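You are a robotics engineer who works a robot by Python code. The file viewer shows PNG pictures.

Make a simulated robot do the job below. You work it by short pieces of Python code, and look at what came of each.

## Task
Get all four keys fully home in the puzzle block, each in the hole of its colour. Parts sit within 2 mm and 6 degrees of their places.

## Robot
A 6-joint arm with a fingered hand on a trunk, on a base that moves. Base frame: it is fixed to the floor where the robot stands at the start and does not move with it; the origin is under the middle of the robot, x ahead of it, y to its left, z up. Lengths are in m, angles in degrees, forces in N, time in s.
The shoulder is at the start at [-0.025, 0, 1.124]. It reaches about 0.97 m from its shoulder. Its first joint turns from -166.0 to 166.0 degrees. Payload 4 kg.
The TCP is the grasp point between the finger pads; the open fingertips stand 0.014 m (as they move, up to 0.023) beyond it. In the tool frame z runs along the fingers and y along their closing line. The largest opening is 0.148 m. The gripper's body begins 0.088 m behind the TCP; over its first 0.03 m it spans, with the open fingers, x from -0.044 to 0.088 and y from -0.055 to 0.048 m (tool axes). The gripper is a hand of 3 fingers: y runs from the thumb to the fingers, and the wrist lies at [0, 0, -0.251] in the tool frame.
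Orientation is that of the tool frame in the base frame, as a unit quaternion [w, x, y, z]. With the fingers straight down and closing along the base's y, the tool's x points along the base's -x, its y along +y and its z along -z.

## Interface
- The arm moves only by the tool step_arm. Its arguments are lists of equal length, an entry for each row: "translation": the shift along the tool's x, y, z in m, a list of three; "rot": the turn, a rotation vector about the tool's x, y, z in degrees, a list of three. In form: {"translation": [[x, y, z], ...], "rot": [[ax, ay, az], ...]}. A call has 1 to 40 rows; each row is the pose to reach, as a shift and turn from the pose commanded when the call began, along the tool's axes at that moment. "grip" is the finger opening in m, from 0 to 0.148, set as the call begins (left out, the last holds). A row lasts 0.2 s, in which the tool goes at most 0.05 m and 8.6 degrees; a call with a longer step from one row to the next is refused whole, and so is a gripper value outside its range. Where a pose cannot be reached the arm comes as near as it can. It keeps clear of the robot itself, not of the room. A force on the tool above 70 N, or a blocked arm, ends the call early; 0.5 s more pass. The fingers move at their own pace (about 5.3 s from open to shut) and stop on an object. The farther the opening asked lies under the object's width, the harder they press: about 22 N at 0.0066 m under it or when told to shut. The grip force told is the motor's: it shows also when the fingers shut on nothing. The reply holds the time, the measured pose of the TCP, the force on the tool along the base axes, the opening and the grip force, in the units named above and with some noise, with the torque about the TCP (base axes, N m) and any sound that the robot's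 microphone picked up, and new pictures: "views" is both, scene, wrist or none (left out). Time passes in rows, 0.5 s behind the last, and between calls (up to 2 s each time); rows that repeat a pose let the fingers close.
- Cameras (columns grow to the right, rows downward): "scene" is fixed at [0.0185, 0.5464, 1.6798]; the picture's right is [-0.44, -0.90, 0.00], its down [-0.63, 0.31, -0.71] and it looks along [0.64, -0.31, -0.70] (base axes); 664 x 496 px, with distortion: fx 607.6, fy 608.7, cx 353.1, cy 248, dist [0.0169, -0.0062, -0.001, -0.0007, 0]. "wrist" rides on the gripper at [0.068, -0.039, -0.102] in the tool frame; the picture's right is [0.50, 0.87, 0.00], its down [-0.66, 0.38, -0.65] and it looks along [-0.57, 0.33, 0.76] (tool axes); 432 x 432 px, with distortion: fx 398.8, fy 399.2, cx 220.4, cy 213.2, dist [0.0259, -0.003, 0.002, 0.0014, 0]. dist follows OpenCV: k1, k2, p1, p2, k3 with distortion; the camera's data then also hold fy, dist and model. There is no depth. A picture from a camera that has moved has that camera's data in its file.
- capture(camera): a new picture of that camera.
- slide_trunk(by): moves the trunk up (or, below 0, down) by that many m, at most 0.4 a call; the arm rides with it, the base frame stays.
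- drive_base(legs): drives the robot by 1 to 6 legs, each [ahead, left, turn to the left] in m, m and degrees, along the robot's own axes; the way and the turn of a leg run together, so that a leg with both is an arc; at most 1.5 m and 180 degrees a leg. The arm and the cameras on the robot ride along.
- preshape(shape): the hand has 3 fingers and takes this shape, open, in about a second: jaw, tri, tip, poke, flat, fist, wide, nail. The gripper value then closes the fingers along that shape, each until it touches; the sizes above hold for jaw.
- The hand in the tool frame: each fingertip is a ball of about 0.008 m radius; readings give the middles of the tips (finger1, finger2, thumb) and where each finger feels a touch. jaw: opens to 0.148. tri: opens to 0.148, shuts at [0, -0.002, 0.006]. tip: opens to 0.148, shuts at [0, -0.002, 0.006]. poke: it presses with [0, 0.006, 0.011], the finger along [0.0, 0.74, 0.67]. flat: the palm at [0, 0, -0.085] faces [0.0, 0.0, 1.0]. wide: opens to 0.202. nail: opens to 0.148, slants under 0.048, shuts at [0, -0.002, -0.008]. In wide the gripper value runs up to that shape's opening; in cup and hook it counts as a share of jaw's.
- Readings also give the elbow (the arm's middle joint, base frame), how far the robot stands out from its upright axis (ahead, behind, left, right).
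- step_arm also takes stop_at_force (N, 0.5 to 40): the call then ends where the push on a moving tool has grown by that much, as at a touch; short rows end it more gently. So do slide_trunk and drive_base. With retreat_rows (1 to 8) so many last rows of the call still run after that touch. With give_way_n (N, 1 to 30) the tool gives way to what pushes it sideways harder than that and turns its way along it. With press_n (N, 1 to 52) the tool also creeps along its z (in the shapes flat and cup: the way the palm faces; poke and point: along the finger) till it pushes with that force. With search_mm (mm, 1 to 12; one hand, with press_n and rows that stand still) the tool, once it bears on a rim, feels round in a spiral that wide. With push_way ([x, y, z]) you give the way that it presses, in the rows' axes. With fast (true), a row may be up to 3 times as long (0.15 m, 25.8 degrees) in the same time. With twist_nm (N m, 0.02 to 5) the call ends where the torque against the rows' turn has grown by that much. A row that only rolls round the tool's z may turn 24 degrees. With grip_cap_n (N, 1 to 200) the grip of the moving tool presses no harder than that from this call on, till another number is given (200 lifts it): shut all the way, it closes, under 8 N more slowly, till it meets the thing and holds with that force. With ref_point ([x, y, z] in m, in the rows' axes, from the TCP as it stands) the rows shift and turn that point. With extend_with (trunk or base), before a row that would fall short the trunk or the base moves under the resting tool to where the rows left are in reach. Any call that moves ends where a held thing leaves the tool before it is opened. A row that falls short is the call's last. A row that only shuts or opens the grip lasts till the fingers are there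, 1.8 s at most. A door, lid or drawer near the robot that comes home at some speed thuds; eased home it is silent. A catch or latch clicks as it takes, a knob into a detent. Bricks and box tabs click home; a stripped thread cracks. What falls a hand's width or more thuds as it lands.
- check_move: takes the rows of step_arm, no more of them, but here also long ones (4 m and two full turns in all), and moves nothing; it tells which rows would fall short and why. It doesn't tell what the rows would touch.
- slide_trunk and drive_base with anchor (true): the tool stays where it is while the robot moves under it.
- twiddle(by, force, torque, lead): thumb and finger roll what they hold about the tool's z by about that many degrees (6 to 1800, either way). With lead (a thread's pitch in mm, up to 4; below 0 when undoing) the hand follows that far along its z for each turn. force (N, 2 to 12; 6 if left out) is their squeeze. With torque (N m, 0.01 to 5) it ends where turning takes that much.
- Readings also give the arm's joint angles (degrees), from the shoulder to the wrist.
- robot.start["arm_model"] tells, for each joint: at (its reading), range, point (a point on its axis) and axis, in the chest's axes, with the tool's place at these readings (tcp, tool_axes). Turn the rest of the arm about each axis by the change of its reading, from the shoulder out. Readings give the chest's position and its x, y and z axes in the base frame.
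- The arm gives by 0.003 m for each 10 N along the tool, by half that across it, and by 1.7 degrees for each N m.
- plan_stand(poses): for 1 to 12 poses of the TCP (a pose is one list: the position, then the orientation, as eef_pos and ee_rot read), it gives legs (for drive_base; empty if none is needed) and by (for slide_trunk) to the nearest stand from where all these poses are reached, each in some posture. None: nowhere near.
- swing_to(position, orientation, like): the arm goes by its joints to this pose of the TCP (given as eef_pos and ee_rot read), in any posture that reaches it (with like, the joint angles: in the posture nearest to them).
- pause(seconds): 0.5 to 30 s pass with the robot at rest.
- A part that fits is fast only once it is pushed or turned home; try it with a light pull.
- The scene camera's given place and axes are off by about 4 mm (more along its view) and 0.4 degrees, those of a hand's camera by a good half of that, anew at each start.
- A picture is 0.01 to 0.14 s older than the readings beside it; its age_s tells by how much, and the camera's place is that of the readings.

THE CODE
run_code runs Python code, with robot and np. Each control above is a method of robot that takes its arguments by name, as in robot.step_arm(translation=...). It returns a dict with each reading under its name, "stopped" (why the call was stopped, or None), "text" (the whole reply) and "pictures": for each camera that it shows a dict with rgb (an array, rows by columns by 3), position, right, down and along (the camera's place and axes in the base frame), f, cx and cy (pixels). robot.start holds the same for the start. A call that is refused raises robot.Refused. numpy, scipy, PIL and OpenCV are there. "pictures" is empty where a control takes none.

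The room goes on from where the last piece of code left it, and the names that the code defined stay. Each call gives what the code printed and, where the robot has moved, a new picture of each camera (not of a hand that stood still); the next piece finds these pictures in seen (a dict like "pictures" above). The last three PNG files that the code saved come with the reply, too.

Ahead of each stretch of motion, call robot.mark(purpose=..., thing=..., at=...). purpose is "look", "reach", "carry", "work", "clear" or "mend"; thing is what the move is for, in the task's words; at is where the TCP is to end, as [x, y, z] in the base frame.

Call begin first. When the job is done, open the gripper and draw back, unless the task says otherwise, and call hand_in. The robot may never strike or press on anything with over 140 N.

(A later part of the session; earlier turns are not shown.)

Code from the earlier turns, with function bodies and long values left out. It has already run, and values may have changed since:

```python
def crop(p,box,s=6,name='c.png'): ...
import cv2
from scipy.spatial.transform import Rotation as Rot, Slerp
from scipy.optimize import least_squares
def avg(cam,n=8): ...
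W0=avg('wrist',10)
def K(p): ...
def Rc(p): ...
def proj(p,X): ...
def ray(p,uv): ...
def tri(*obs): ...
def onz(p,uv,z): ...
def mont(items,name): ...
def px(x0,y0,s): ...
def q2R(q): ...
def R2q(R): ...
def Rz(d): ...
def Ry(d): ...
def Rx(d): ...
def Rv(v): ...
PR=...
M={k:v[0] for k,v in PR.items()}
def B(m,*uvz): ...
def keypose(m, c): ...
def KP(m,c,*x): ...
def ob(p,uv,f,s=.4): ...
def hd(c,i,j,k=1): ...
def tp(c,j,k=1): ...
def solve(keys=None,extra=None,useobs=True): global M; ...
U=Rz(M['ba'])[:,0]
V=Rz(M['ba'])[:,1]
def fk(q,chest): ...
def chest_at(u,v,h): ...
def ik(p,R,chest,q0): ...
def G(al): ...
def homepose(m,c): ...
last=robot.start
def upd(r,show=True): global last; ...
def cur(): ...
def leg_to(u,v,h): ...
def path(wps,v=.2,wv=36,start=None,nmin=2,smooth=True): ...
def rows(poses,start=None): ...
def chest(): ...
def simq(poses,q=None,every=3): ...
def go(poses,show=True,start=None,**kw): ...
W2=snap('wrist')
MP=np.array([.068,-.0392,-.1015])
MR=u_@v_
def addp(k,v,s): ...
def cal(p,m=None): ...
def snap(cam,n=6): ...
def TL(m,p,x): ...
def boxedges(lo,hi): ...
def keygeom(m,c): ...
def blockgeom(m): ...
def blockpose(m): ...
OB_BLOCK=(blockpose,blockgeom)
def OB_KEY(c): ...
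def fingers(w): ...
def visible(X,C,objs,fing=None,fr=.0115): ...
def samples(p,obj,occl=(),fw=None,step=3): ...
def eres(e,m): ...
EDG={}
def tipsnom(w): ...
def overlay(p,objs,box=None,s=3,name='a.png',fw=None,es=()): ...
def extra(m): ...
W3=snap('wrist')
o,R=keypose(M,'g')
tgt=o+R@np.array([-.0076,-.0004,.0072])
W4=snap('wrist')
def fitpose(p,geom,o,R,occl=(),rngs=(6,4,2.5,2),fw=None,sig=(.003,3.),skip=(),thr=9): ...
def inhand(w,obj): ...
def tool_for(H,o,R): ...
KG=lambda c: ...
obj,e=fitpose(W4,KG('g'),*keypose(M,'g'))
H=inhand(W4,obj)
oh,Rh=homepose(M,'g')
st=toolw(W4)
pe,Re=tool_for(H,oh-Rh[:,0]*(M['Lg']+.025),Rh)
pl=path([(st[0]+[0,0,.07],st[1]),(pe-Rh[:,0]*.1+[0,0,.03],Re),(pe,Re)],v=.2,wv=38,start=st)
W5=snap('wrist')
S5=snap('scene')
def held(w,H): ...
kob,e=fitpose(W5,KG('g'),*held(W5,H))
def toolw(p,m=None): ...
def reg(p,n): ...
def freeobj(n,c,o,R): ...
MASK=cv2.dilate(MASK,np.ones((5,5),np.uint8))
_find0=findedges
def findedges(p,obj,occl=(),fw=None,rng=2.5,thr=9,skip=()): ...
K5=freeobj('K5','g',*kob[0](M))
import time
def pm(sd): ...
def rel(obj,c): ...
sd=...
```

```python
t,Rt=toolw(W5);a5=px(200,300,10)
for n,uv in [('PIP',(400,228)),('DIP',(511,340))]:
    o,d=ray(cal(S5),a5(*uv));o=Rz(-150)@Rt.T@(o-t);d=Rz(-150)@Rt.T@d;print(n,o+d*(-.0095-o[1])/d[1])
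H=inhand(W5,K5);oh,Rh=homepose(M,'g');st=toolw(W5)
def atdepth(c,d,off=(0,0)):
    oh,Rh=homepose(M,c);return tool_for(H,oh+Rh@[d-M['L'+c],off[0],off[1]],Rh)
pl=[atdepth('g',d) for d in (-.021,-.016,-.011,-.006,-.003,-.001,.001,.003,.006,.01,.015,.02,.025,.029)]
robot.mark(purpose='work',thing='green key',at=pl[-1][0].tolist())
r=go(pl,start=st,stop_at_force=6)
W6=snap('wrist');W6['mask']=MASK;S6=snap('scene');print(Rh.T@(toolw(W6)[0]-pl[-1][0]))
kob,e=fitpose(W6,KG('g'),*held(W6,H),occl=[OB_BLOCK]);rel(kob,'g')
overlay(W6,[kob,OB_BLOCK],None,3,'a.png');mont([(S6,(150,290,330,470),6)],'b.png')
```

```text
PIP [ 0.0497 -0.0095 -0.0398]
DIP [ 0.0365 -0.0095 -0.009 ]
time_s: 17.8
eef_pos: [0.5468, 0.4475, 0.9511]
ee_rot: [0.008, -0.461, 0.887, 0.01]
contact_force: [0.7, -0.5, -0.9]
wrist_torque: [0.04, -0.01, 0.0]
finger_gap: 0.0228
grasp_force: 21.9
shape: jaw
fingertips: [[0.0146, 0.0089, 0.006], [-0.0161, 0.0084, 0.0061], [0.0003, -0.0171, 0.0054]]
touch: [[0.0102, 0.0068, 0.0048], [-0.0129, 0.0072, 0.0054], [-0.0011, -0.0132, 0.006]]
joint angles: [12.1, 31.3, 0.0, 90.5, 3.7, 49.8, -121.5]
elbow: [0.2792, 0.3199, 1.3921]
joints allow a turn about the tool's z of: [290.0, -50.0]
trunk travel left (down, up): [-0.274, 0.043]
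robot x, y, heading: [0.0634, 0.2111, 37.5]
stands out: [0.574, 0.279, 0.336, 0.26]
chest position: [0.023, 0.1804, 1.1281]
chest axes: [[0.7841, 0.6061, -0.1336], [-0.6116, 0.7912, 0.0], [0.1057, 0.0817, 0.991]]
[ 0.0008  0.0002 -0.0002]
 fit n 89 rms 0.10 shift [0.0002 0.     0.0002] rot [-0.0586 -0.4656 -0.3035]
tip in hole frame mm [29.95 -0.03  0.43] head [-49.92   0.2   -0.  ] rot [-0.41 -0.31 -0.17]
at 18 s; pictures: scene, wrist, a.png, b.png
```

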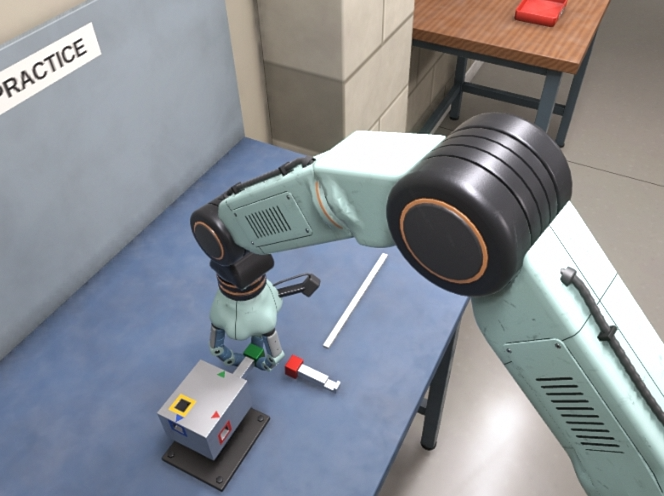

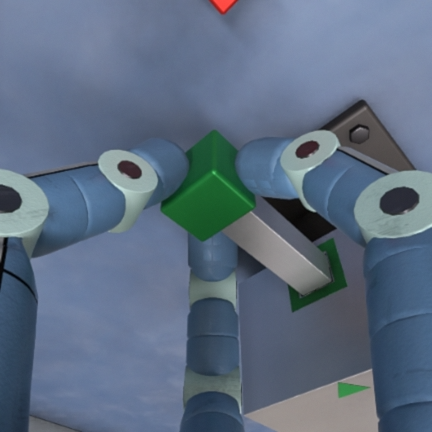

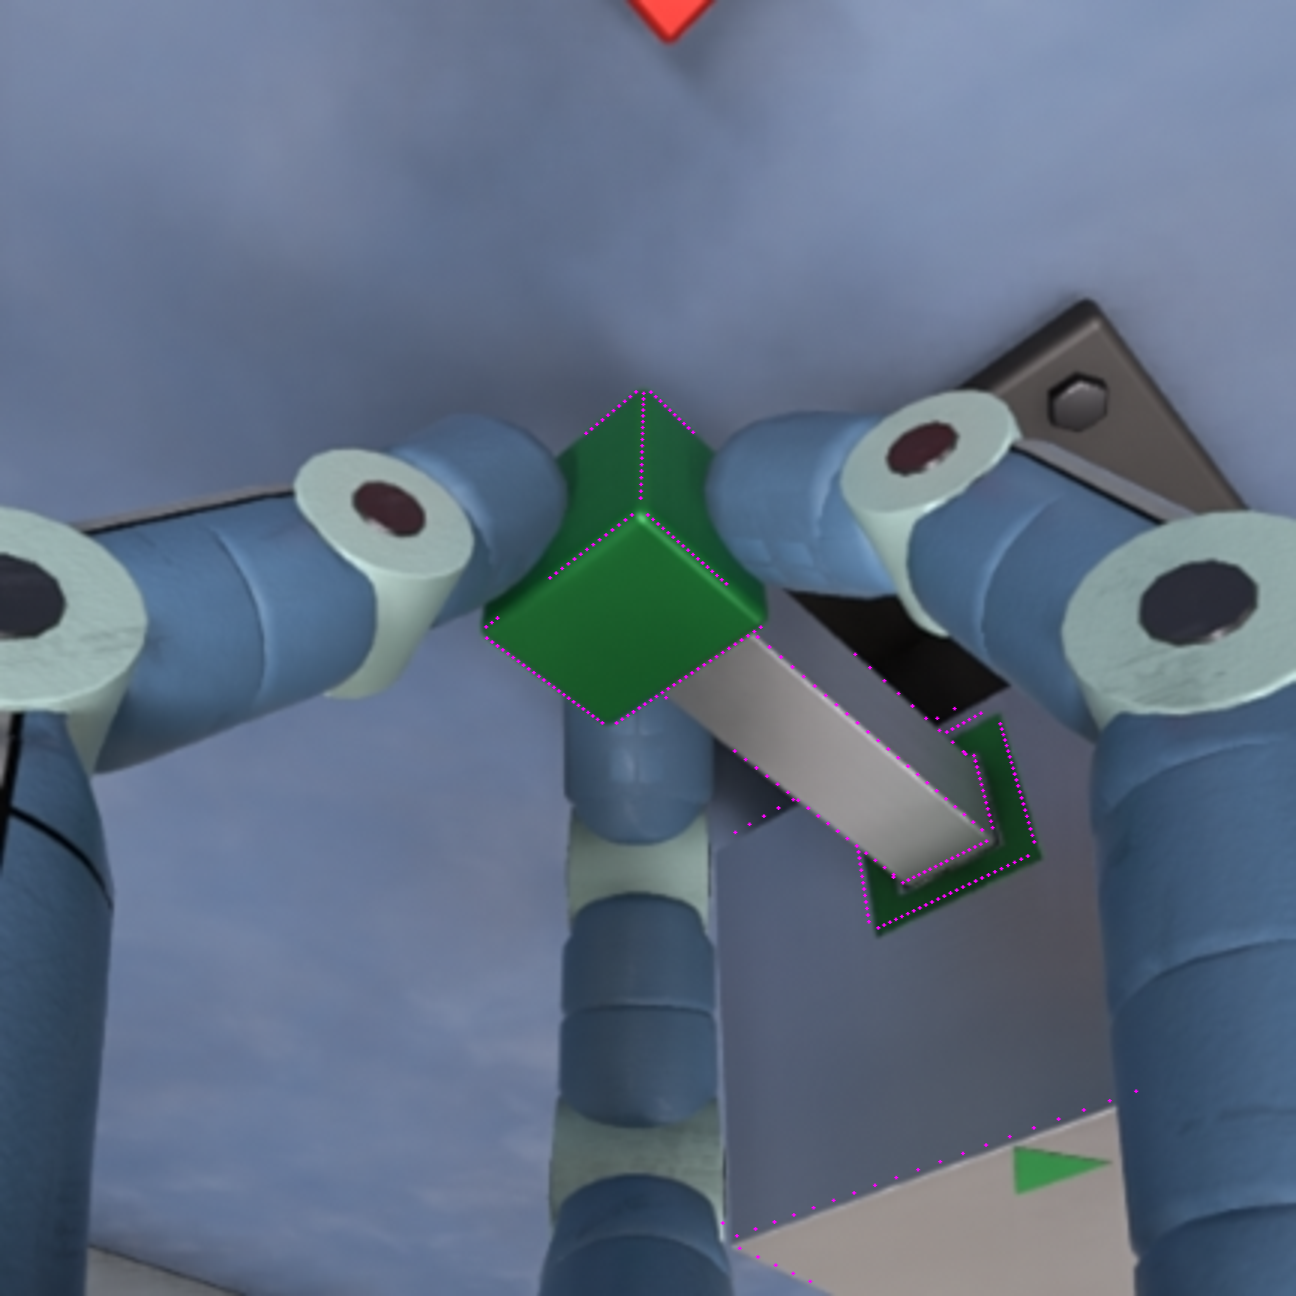

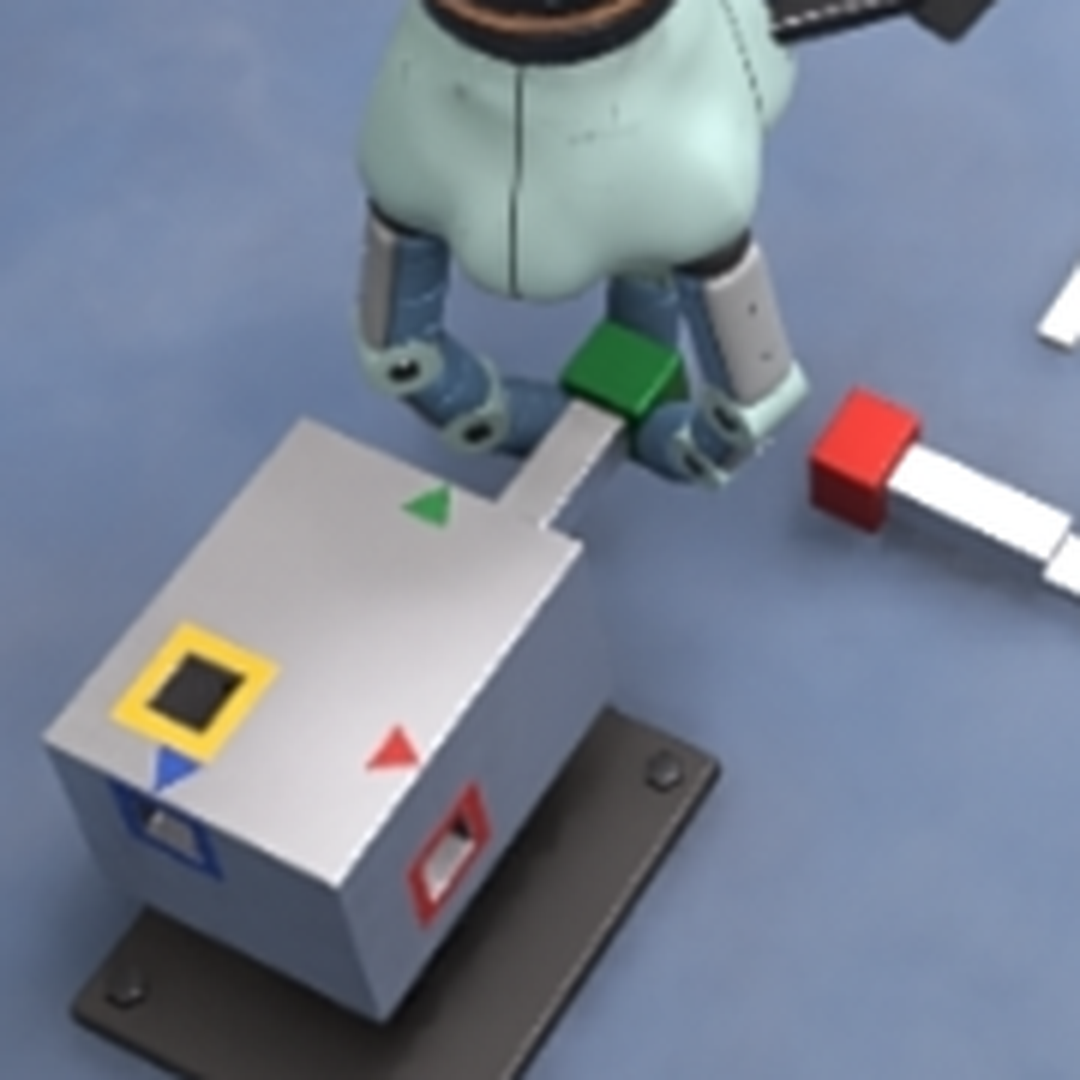

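```python
def handsph(r):
    out=[]
    for an in (30,150,270):
        d=np.array([np.cos(np.radians(an)),np.sin(np.radians(an)),0]);k=r-.018
        ch=[d*r+[0,0,.006],d*(.0365+.75*k)+[0,0,-.009-.15*k],d*(.0497+.45*k+(.003 if an==270 else 0))+[0,0,-.04-.1*k],d*.038+[0,0,-.092]]
        for i in range(3):
            for s in np.linspace(0,1,8): out.append([*(ch[i]*(1-s)+ch[i+1]*s),(.0087,.0092,.0105)[i]])
        out+=[[*ch[1],.0115],[*ch[2],.0125]]
    for an in range(0,360,30):
        for z in (-.1,-.13): out.append([.035*np.cos(np.radians(an)),.035*np.sin(np.radians(an)),z,.015])
    out+=[[.075,-.043,-.11,.018],[0,0,-.2,.04],[0,0,-.251,.052]]
    return np.array(out)
def clear(pose,r,objs):
    S=handsph(r);X=pose[0]+S[:,:3]@pose[1].T;out=[]
    for pf,gf in objs:
        o,R=pf(M);x=(X-o)@R
        out.append(min((np.linalg.norm(np.maximum(np.maximum(np.array(lo)-x,x-np.array(hi)),0),axis=1)-S[:,3]).min() for lo,hi in gf(M)[1]))
    return (np.array(out+[(X[:,2]-S[:,3]).min()-M['tz']])*1e3).round(1)
def keyat(c,gap):
    return (lambda m:(homepose(m,c)[0]-homepose(m,c)[1][:,0]*gap,homepose(m,c)[1]),KG(c))
def pushpose(c,x,tilt,al=90,roll=0,dz=0):
    """shut hand; the leading pair of tips' middles at x along the hole's axis"""
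    oh,Rh=homepose(M,c);Rt=Rh@Rx(roll)@Ry(-tilt)@G(al)
    lead=np.array([.004*np.cos(np.radians(al)),.004*np.sin(np.radians(al)),.006])
    return oh+Rh@[x,0,dz]-Rt@lead,Rt
reg(W6,'W6');K6=freeobj('K6','g',*kob[0](M))
for rg in (3,2):
    EDG['W6B']=findedges(W6,OB_BLOCK,[K6],rng=rg,thr=6);EDG['W6k']=findedges(W6,K6,[OB_BLOCK],rng=2,thr=6);EDG['S6k']=findedges(S6,K6,[OB_BLOCK],W6,rng=1.3)
    sd,rms=solve(extra=extra);rel(K6,'g')
pm(sd)
st=toolw(W6);oh,Rh=homepose(M,'g');obs=[OB_BLOCK,keyat('g',.05),OB_KEY('r')]
print('now',clear(st,.018,obs),clear(st,.027,obs))
pA=pushpose('g',-.05-.02-.008-.018,20,al=95)
plA=[st,(st[0]-Rh[:,0]*.001,st[1])]+path([(st[0]-Rh[:,0]*.008-Rh[:,1]*.004,st[1]),(st[0]-Rh[:,0]*.03-Rh[:,1]*.003,Rh@Ry(-5)@G(100)),pA],v=.08,wv=30,start=st)
for p in plA: print(Rh.T@(p[0]-oh),clear(p,.029,obs))
for tl in (30,35,40): print(tl,clear(pushpose('g',-.026,tl),.008,[OB_BLOCK,keyat('g',0)]))
simq(plA+[pushpose('g',-.09,35),pushpose('g',-.026,35)],every=1);
```

```text
tip in hole frame mm [29.37 -0.43 -0.56] head [-50.65   0.03  -0.76] rot [-0.45 -0.14 -0.33]
tip in hole frame mm [29.16 -0.23 -0.42] head [-50.85   0.15  -0.65] rot [-0.5  -0.17 -0.27]
tz 0.8782±0.0010; bx 0.4814±0.0015; by 0.4741±0.0017; bz 0.9873±0.0008; ba 37.7242±0.1550; LU 0.0752±0.0003; LV 0.0900±0.0003; LZ 0.0600±0.0002; gu 0.0354±0.0002; gz -0.0440±0.0002; rv 0.0600±0.0002; rz -0.0366±0.0002; yu 0.0534±0.0002; yv 0.0669±0.0002; bu 0.0465±0.0004; bzz -0.0141±0.0009; fo 0.0125±0.0001; fi 0.0076±0.0001; hw 0.0119±0.0000; hl 0.0200±0.0001; sw 0.0069±0.0000; Lg 0.0800±0.0004; Lr 0.0658±0.0004; Ly 0.0498±0.0006; Lb 0.0597±0.0005; gX 0.6837±0.0017; gY -0.0055±0.0018; gA 13.7353±0.1828; gP 3.5821±0.0880; rX 0.5303±0.0015; rY 0.3854±0.0016; rA 217.7783±0.1892; rP 4.4853±0.1131; yX 0.8404±0.0021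; yY 0.3678±0.0020; yA -105.9891±0.9541; yP 5.2199±0.8529; bX 0.9006±0.0022; bY 0.1083±0.0021; bA 79.1130±0.6163; bP 4.8311±0.1106; st0 -0.0026±0.0020; sr0 0.2258±0.0782; wt0 0.0032±0.0003; wr0 -0.2424±0.0918; st1 0.0016±0.0016; sr1 -0.1047±0.1181; wt1 -0.0023±0.0004; wr1 0.1168±0.1050; st2 0.0072±0.0022; sr2 0.3868±0.1120; wt2 0.0009±0.0008; wr2 -0.1575±0.0858; ox0 -0.0003±0.0015; oy0 0.0003±0.0015; oa0 0.0202±0.1145; ox1 -0.0003±0.0014; oy1 -0.0011±0.0015; oa1 -0.0265±0.1089; rf 0.0087±0.0002; Ng 0.0600±0.0003; Nr 0.0523±0.0006; Ny 0.0142±0.0007; nw 0.0075±0.0001
now [12.3 -5.3 45.1 57. ] [ 9.6  1.9 44.7 56.9]
[-0.0602  0.0011  0.0069] [ 9.   3.2 44.8 56.8]
[-0.0612  0.0011  0.0069] [10.   3.2 44.2 56.8]
[-0.0669 -0.0014  0.0069] [16.2  2.1 41.2 56.9]
[-0.0809 -0.0023  0.0069] [34.2  3.3 36.2 55.7]
[-0.0903 -0.0016  0.0063] [49.7  3.7 34.6 52.7]
[-0.0963 -0.0008  0.0054] [60.9  6.  34.3 49.2]
[-0.1001 -0.0003  0.0047] [67.   8.7 34.5 46.5]
[-0.1018 -0.      0.0043] [69.8 10.2 34.6 45.2]
30 [12.2 -3.  48.8]
35 [13.6 -2.6 45.7]
40 [15.1 -2.4 42.7]
0 [0.545 0.448 0.95 ] [  12.   31.    0.   91.    4.   49. -122.] 0.0
1 [0.546 0.447 0.95 ] [  12.   31.    0.   91.    4.   49. -122.] 0.0
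2 [0.551 0.444 0.95 ] [  13.   32.    0.   90.    4.   50. -122.] 0.0
3 [0.561 0.433 0.95 ] [  15.   33.    0.   88.    7.   52. -122.] 0.0
4 [0.566 0.425 0.95 ] [  18.   35.    0.   85.   12.   56. -125.] 0.0
5 [0.569 0.42  0.949] [  21.   36.    0.   83.   18.   60. -128.] 0.0
6 [0.571 0.417 0.948] [  23.   38.    0.   81.   22.   63. -130.] 0.0
7 [0.572 0.415 0.948] [  24.   39.    0.   80.   24.   64. -131.] 0.0
8 [0.569 0.419 0.946] [  28.   45.    0.   74.   35.   76. -134.] 0.0
9 [0.529 0.47  0.946] [  23.   41.    0.   82.   38.   70. -132.] 0.0
at 18 s; pictures: none, as the robot has not moved
```

```python
pH=pushpose('g',-.026,32)
robot.mark(purpose='work',thing='green key',at=pH[0].tolist())
r=go([st,st]+plA,start=st,grip=.044,show=False);print(r['stopped'],r['finger_gap'],r['time_s'])
pB=pushpose('g',-.084,32)
plB=path([pushpose('g',-.1,28,92),pB],v=.03,wv=15,start=pA);print(len(plB))
r=go(plB,start=pA,grip=0.)
W7=snap('wrist');S7=snap('scene');print(Rh.T@(toolw(W7)[0]-pB[0]))
kob,e=fitpose(S7,KG('g'),*keyat('g',.051)[0](M),occl=[OB_BLOCK],fw=W7,rngs=(2,1.5));rel(kob,'g')
overlay(W7,[kob,OB_BLOCK],None,2,'a.png');mont([(S7,(170,270,350,450),5)],'b.png')
```

```text
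None 0.0452 21.1
7
time_s: 23.0
eef_pos: [0.5664, 0.4247, 0.9467]
ee_rot: [-0.088, -0.313, 0.909, 0.261]
contact_force: [0.1, 0.1, 0.3]
wrist_torque: [0.0, 0.02, 0.01]
finger_gap: 0.0002
grasp_force: 3.0
shape: jaw
fingertips: [[0.007, 0.0034, 0.0081], [-0.0065, 0.0044, 0.0082], [0.0001, -0.008, 0.0074]]
joint angles: [26.7, 43.6, 0.0, 75.6, 33.2, 73.2, -132.5]
elbow: [0.3494, 0.2723, 1.3336]
joints allow a turn about the tool's z of: [300.0, -40.0]
trunk travel left (down, up): [-0.274, 0.043]
robot x, y, heading: [0.0634, 0.2111, 37.5]
stands out: [0.581, 0.279, 0.336, 0.34]
chest position: [0.0229, 0.1804, 1.1281]
chest axes: [[0.7841, 0.6061, -0.1336], [-0.6116, 0.7912, 0.0], [0.1057, 0.0817, 0.991]]
[-0.0009 -0.0012  0.0008]
 fit n 29 rms 0.44 shift [-0.0005  0.0013  0.0003] rot [-2.0279  0.9009 -0.9786]
tip in hole frame mm [28.5  -0.07 -0.94] head [-51.48   1.32   0.3 ] rot [-2.03  0.9  -0.98]
at 23 s; pictures: scene, wrist, a.png, b.png
```

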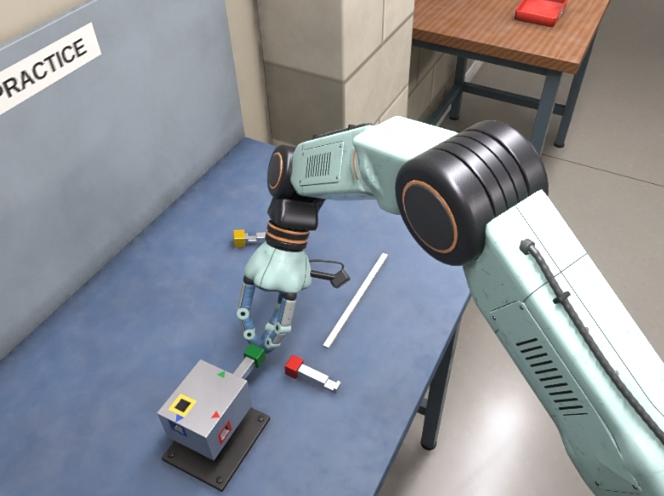

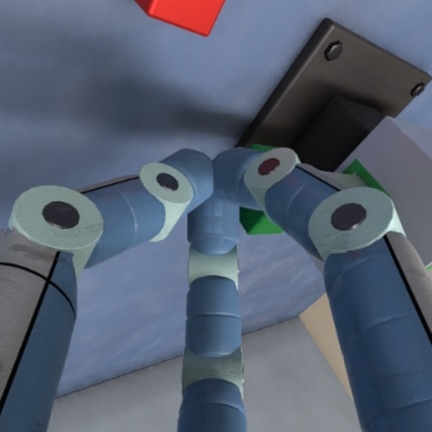

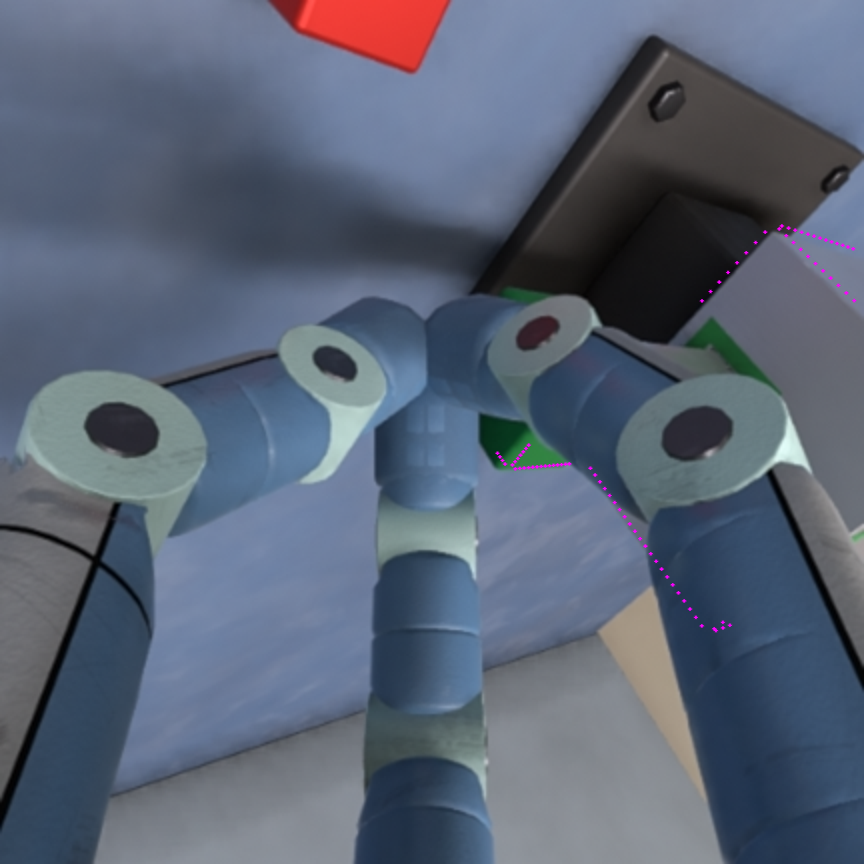

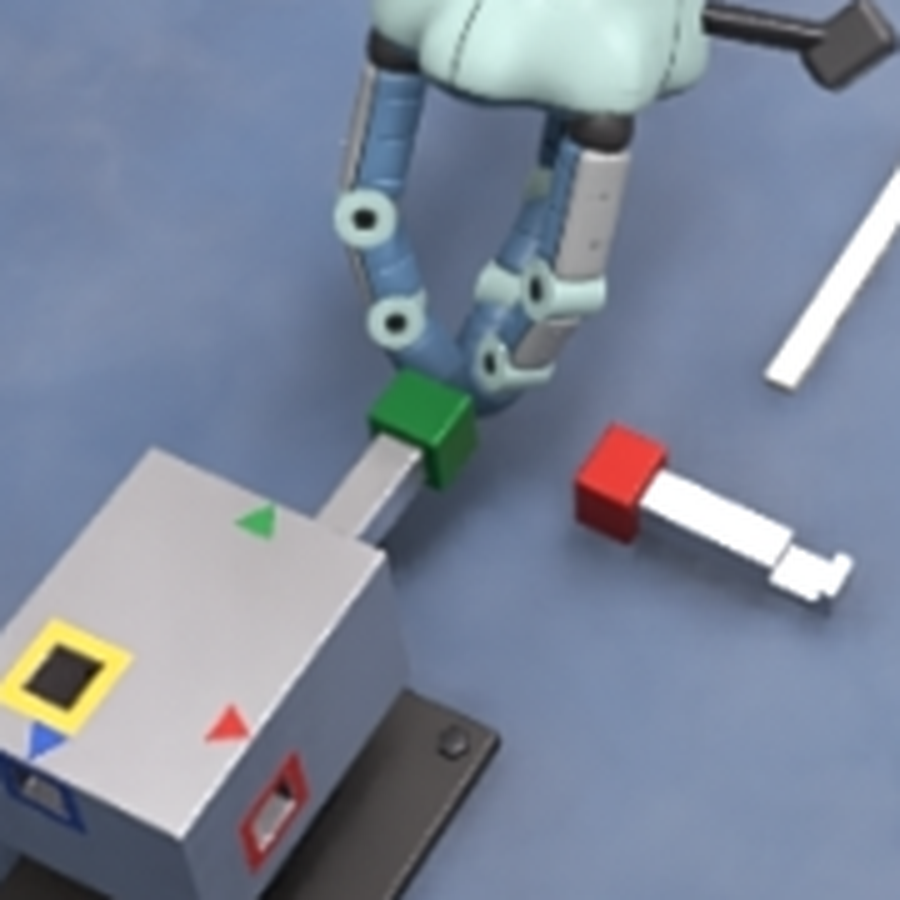

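```python
st=toolw(W7)
ds=list(np.arange(.005,.0501,.005))+[.053,.055,.0565,.058,.0595,.061,.0625]
pl=[(st[0]+Rh[:,0]*d+Rh[:,1]*.0005,st[1]) for d in ds]
r=go(pl,start=st,stop_at_force=10)
W8=snap('wrist');S8=snap('scene');print(Rh.T@(toolw(W8)[0]-st[0]),(TL(M,W8,W8['tips'])-oh)@Rh)
overlay(W8,[keyat('g',0),OB_BLOCK],None,3,'a.png');mont([(S8,(150,310,300,470),6)],'b.png')
```

```text
time_s: 27.3
eef_pos: [0.5314, 0.4684, 0.9493]
ee_rot: [-0.088, -0.312, 0.909, 0.26]
contact_force: [2.7, -3.7, -0.9]
wrist_torque: [-0.03, -0.03, 0.02]
finger_gap: 0.0002
grasp_force: 2.4
shape: jaw
fingertips: [[0.0056, 0.002, 0.006], [-0.0067, 0.0025, 0.0061], [-0.0004, -0.0082, 0.0063]]
touch: [-, [-0.0046, 0.0023, 0.0084], -]
joint angles: [21.7, 39.8, 0.0, 82.6, 35.1, 68.0, -130.6]
elbow: [0.33, 0.2924, 1.3542]
joints allow a turn about the tool's z of: [300.0, -40.0]
trunk travel left (down, up): [-0.274, 0.043]
robot x, y, heading: [0.0634, 0.2111, 37.5]
stands out: [0.58, 0.279, 0.336, 0.282]
chest position: [0.0233, 0.18, 1.1281]
chest axes: [[0.7839, 0.6063, -0.1337], [-0.6117, 0.7911, 0.0005], [0.1061, 0.0813, 0.991]]
stopped in row 17: the force on the tool changed by as much as was asked; the commanded pose now lies on the row's line, as far along as the tool got
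[0.057  0.0017 0.0015] [[-0.0296  0.006   0.0012]
 [-0.0291 -0.0063  0.0014]
 [-0.0381 -0.     -0.0044]]
at 27 s; pictures: scene, wrist, a.png, b.png
```

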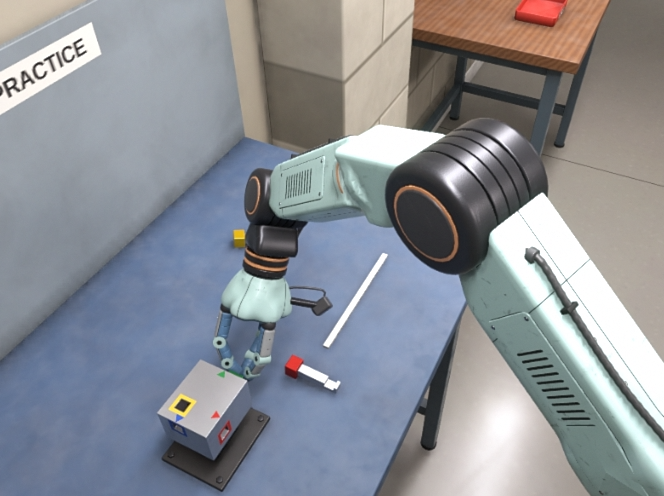

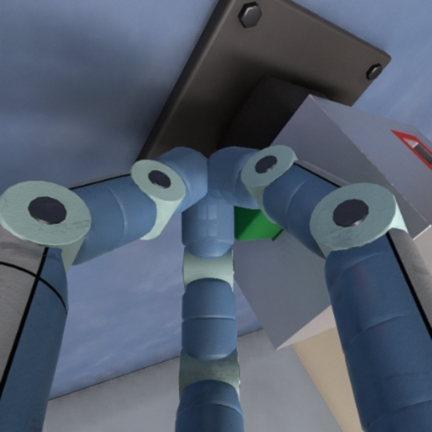

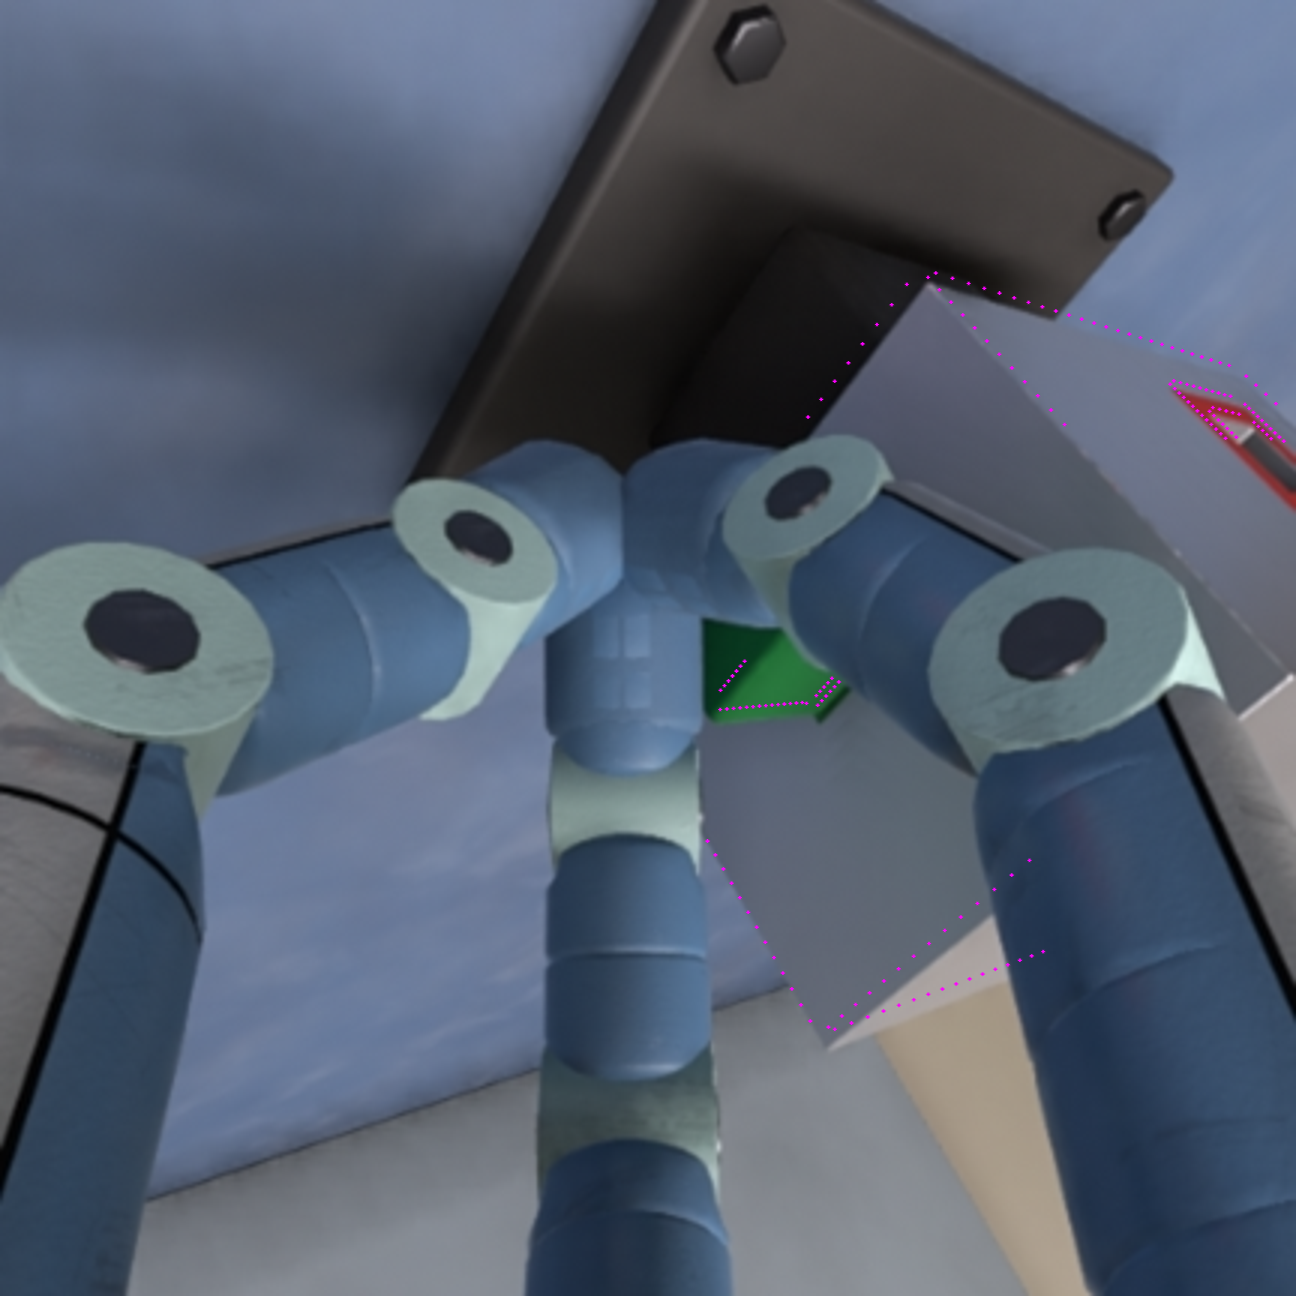

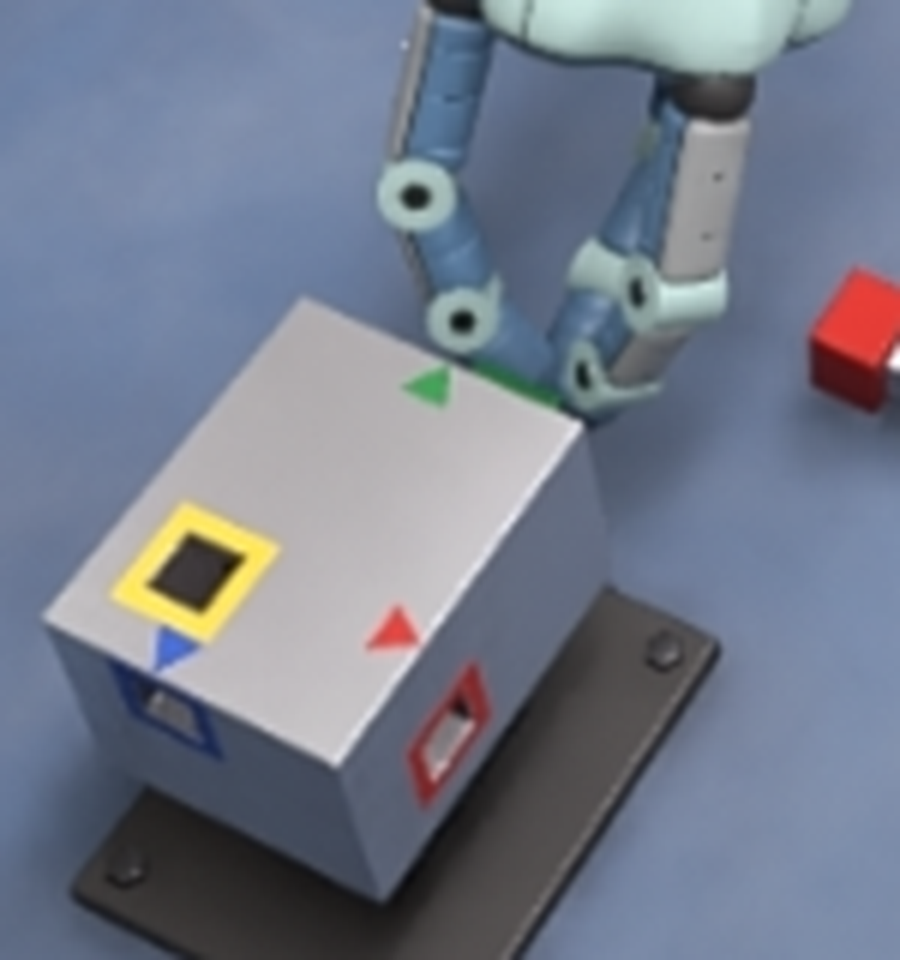

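```python
for c in 'gryb': addp('gap'+c,0,.01)
def seated(c): return (lambda m:(homepose(m,c)[0]-homepose(m,c)[1][:,0]*m['gap'+c],homepose(m,c)[1]),KG(c))
KH={c:seated(c) for c in 'gryb'}
def mkmask(polys,d=5):
    m=np.zeros((432,432),np.uint8)
    for poly in polys: cv2.fillPoly(m,[(np.array(poly)/3).round().astype(np.int32)],1)
    return cv2.dilate(m,np.ones((d,d),np.uint8))
MSHUT=mkmask([[(0,560),(120,535),(390,515),(410,475),(540,435),(625,465),(700,432),(860,432),(900,480),(1050,550),(1150,550),(1195,590),(1296,830),(1296,1296),(1085,1296),(975,800),(830,675),(780,630),(705,622),(735,1296),(520,1296),(545,640),(470,715),(215,800),(200,950),(130,1296),(0,1296)]])
W8['mask']=MSHUT;reg(W8,'W8')
for i in range(3): PR['W8_t%d'%i]=(0,.001);PR['W8_r%d'%i]=(0,.2)
def pk(n): return [n+'_%s%d'%(a,i) for a in 'tr' for i in range(3)]
for rg in (6,4,2):
    EDG['W8B']=findedges(W8,OB_BLOCK,[KH['g']],rng=rg,thr=6,skip=range(12,44) if rg>2 else ());EDG['W8k']=findedges(W8,KH['g'],[OB_BLOCK],rng=rg,thr=6);EDG['S8k']=findedges(S8,KH['g'],[OB_BLOCK],rng=1.5)
    sd,rms=solve(extra=extra);print(M['gapg'],sd['gapg'],np.array([M[k] for k in pk('W8')]))
overlay(W8,[KH['g'],OB_BLOCK],(220,80,432,360),4,'a.png');overlay(S8,[KH['g'],OB_BLOCK],(210,350,270,400),14,'b.png')
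st=toolw(W8);oh,Rh=homepose(M,'g')
o,R=keypose(M,'r');Rg=R@G(193.5);GP=np.array([-.0078,0,.0072]);pg=o+R@GP
def yawed(deg): return Rz(deg)@Rg
pl=path([(st[0]-V*.04,st[1]),(pg+[0,0,.085]+U*.025-V*.005,Rv(U*10)@yawed(135)),(pg+[0,0,.08]-V*.01,yawed(55)),(pg+[0,0,.045],Rg)],v=.15,wv=41,start=st)
print(len(pl));simq(pl)
print(np.array([clear(p,.03,[OB_BLOCK,KH['g'],OB_KEY('r')]) for p in pl]));print(robot.check_move(**rows(pl,st))['text'])
```

```text
-0.0004633974688689009 0.0004779299398836974 [-0.     -0.0007 -0.0012  0.0564 -0.1692  0.0174]
0.0009569053684907428 0.01000711052290138 [-0.0001 -0.0004 -0.0014 -0.135  -0.0919 -0.045 ]
8.08136285071891e-05 0.00035903082225279605 [-0.0001 -0.0004 -0.0014 -0.1864 -0.0255 -0.0534]
23
0 [0.538 0.457 0.948] [  23.   40.    0.   82.   34.   68. -131.] 0.0
3 [0.557 0.415 0.969] [  24.   36.    0.   83.   24.   66. -106.] 0.0
6 [0.555 0.4   0.98 ] [ 22.  32.   0.  87.  17.  62. -79.] 0.0
9 [0.551 0.392 0.981] [ 22.  29.   0.  91.  15.  57. -53.] 0.0
12 [0.546 0.388 0.978] [ 21.  27.   0.  95.  13.  52. -28.] 0.0
15 [0.542 0.386 0.97 ] [20. 26.  0. 98. 11. 47. -1.] 0.0
18 [0.539 0.387 0.959] [ 19.  25.   0. 101.   9.  44.  26.] 0.0
21 [0.536 0.389 0.946] [ 18.  26.   0. 102.   6.  40.  52.] 0.0
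22 [0.536 0.39  0.943] [ 17.  26.   0. 102.   6.  40.  55.] 0.0
[[22.9  9.9 31.3 39.5]
 [43.5 29.9 31.  46.4]
 [51.1 40.8 35.3 56.3]
 [53.  47.  42.5 66.1]
 [53.7 50.9 49.2 73.2]
 [53.7 53.1 54.3 78.1]
 [53.4 54.2 58.  81.4]
 [53.3 54.7 60.3 83.5]
 [53.5 53.7 61.7 84.7]
 [54.1 52.9 62.3 85.1]
 [55.3 52.4 62.4 84.6]
 [57.2 52.4 62.2 83.5]
 [59.7 52.9 61.3 82. ]
 [62.8 54.1 59.4 80. ]
 [66.6 55.7 57.2 77.5]
 [70.9 58.  54.5 74.6]
 [75.6 60.8 50.9 71.2]
 [74.1 64.2 47.  67.5]
 [65.4 68.  42.8 63.5]
 [56.  60.6 38.7 59.1]
 [47.  53.1 34.3 54.3]
 [40.7 47.6 30.4 50.3]
 [37.8 44.9 28.5 48.3]]
every row is in reach
fingertips at the last pose, as now bent (base frame): [[0.541, 0.396, 0.938], [0.533, 0.386, 0.937], [0.529, 0.399, 0.937]]
at 27 s; pictures: scene, wrist, a.png, b.png
```

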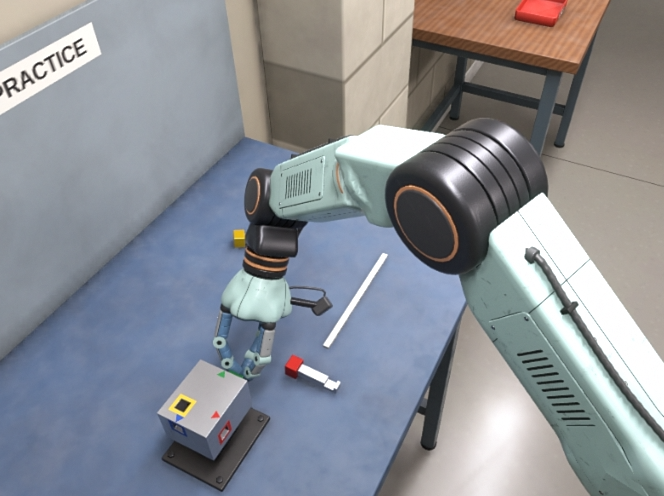

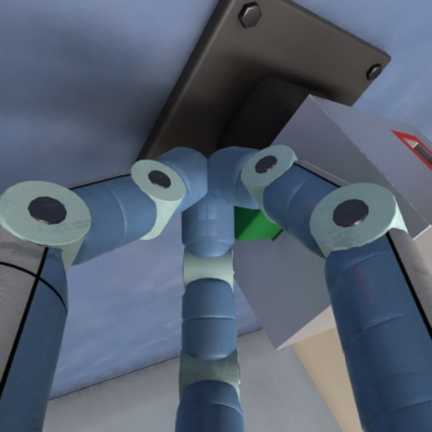

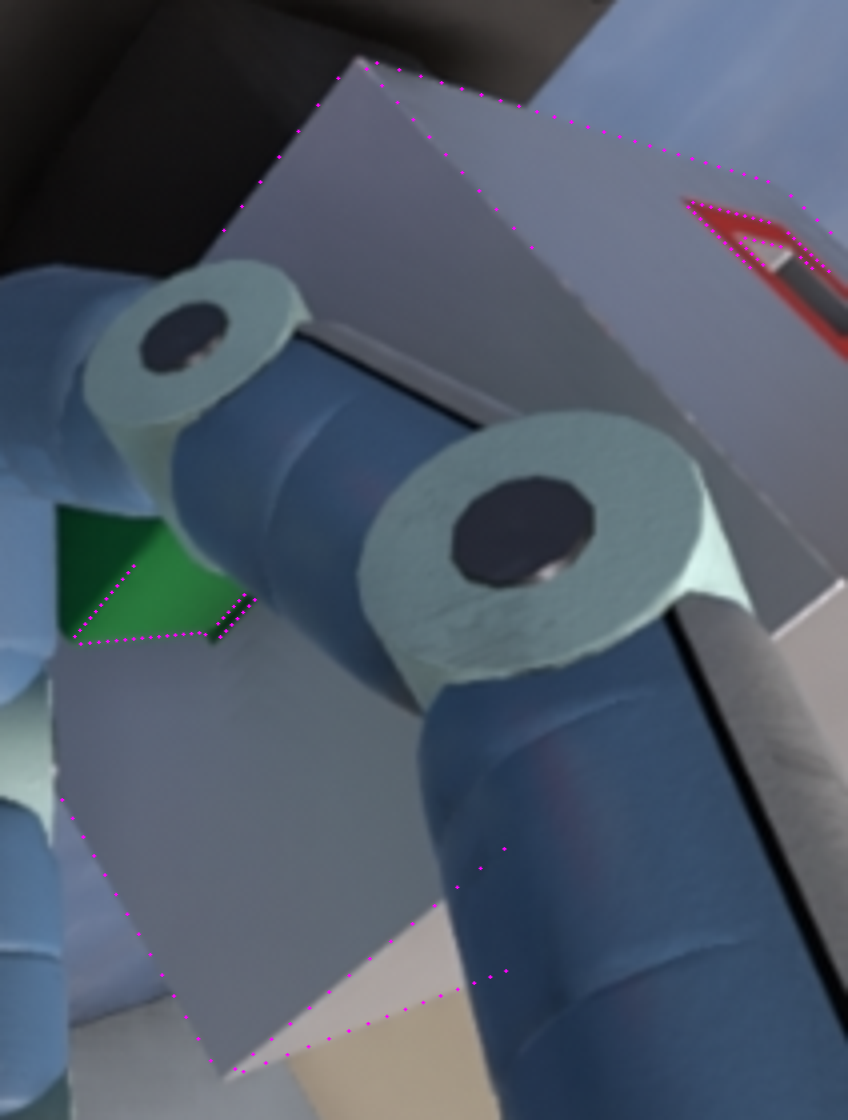

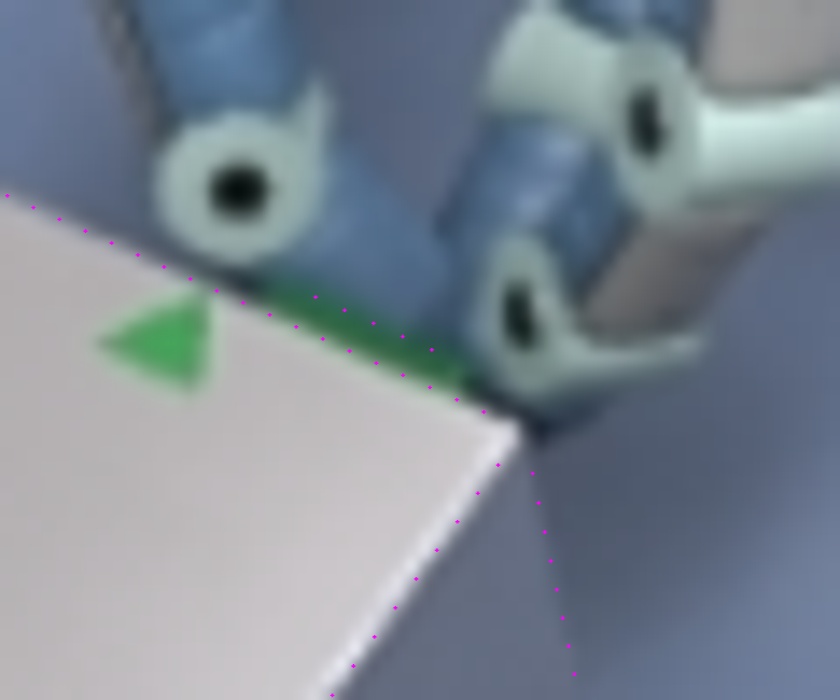

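```python
robot.mark(purpose='reach',thing='red key',at=pg.tolist())
pl=path([(st[0]-V*.04,st[1]),(pg+[0,0,.07]+U*.025-V*.005,Rv(U*10)@yawed(135)),(pg+[0,0,.065]-V*.01,yawed(55)),(pg+[0,0,.032],Rg)],v=.15,wv=41,start=st)
print(np.array([clear(p,.03,[OB_BLOCK,KH['g'],OB_KEY('r')]) for p in pl]).min(0))
r=go(pl,start=st,grip=.044)
W9=snap('wrist');S9=snap('scene');reg(W9,'W9')
for rg in (6,4,2):
    EDG['W9r']=findedges(W9,OB_KEY('r'),rng=rg,thr=7);sd,rms=solve(extra=extra)
print(np.array([M[k] for k in pk('W9')]),eres(EDG['W9r'],M).std(),toolw(W9)[0]-pl[-1][0],[M[k] for k in ('tz','rX','rY','rA','rP')])
overlay(W9,[OB_KEY('r')],None,3,'a.png')
```

```text
[22.9  9.9 17.4 35.3]
time_s: 32.4
eef_pos: [0.5357, 0.392, 0.9314]
ee_rot: [-0.011, 0.9, 0.434, 0.039]
contact_force: [0.2, 0.3, -0.9]
wrist_torque: [0.01, 0.04, 0.0]
finger_gap: 0.0433
grasp_force: 0.0
shape: jaw
fingertips: [[0.0257, 0.0148, 0.0057], [-0.026, 0.0148, 0.0056], [-0.0002, -0.0296, 0.0056]]
joint angles: [17.3, 27.7, 0.0, 102.3, 6.3, 38.5, 54.5]
elbow: [0.2733, 0.2941, 1.406]
joints allow a turn about the tool's z of: [110.0, -220.0]
trunk travel left (down, up): [-0.274, 0.043]
robot x, y, heading: [0.0634, 0.2111, 37.5]
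stands out: [0.554, 0.279, 0.336, 0.26]
chest position: [0.023, 0.1804, 1.1281]
chest axes: [[0.7841, 0.6061, -0.1336], [-0.6116, 0.7912, 0.0], [0.1057, 0.0817, 0.991]]
[-0.0007  0.0002  0.0006 -0.0347 -0.0374 -0.0208] 0.3406814865028993 [-0.0018  0.0023 -0.0006] [np.float64(0.8789724583832795), np.float64(0.5300572101304155), np.float64(0.38531117623510436), np.float64(217.85012890769733), np.float64(4.440770670786038)]
at 32 s; pictures: scene, wrist, a.png
```

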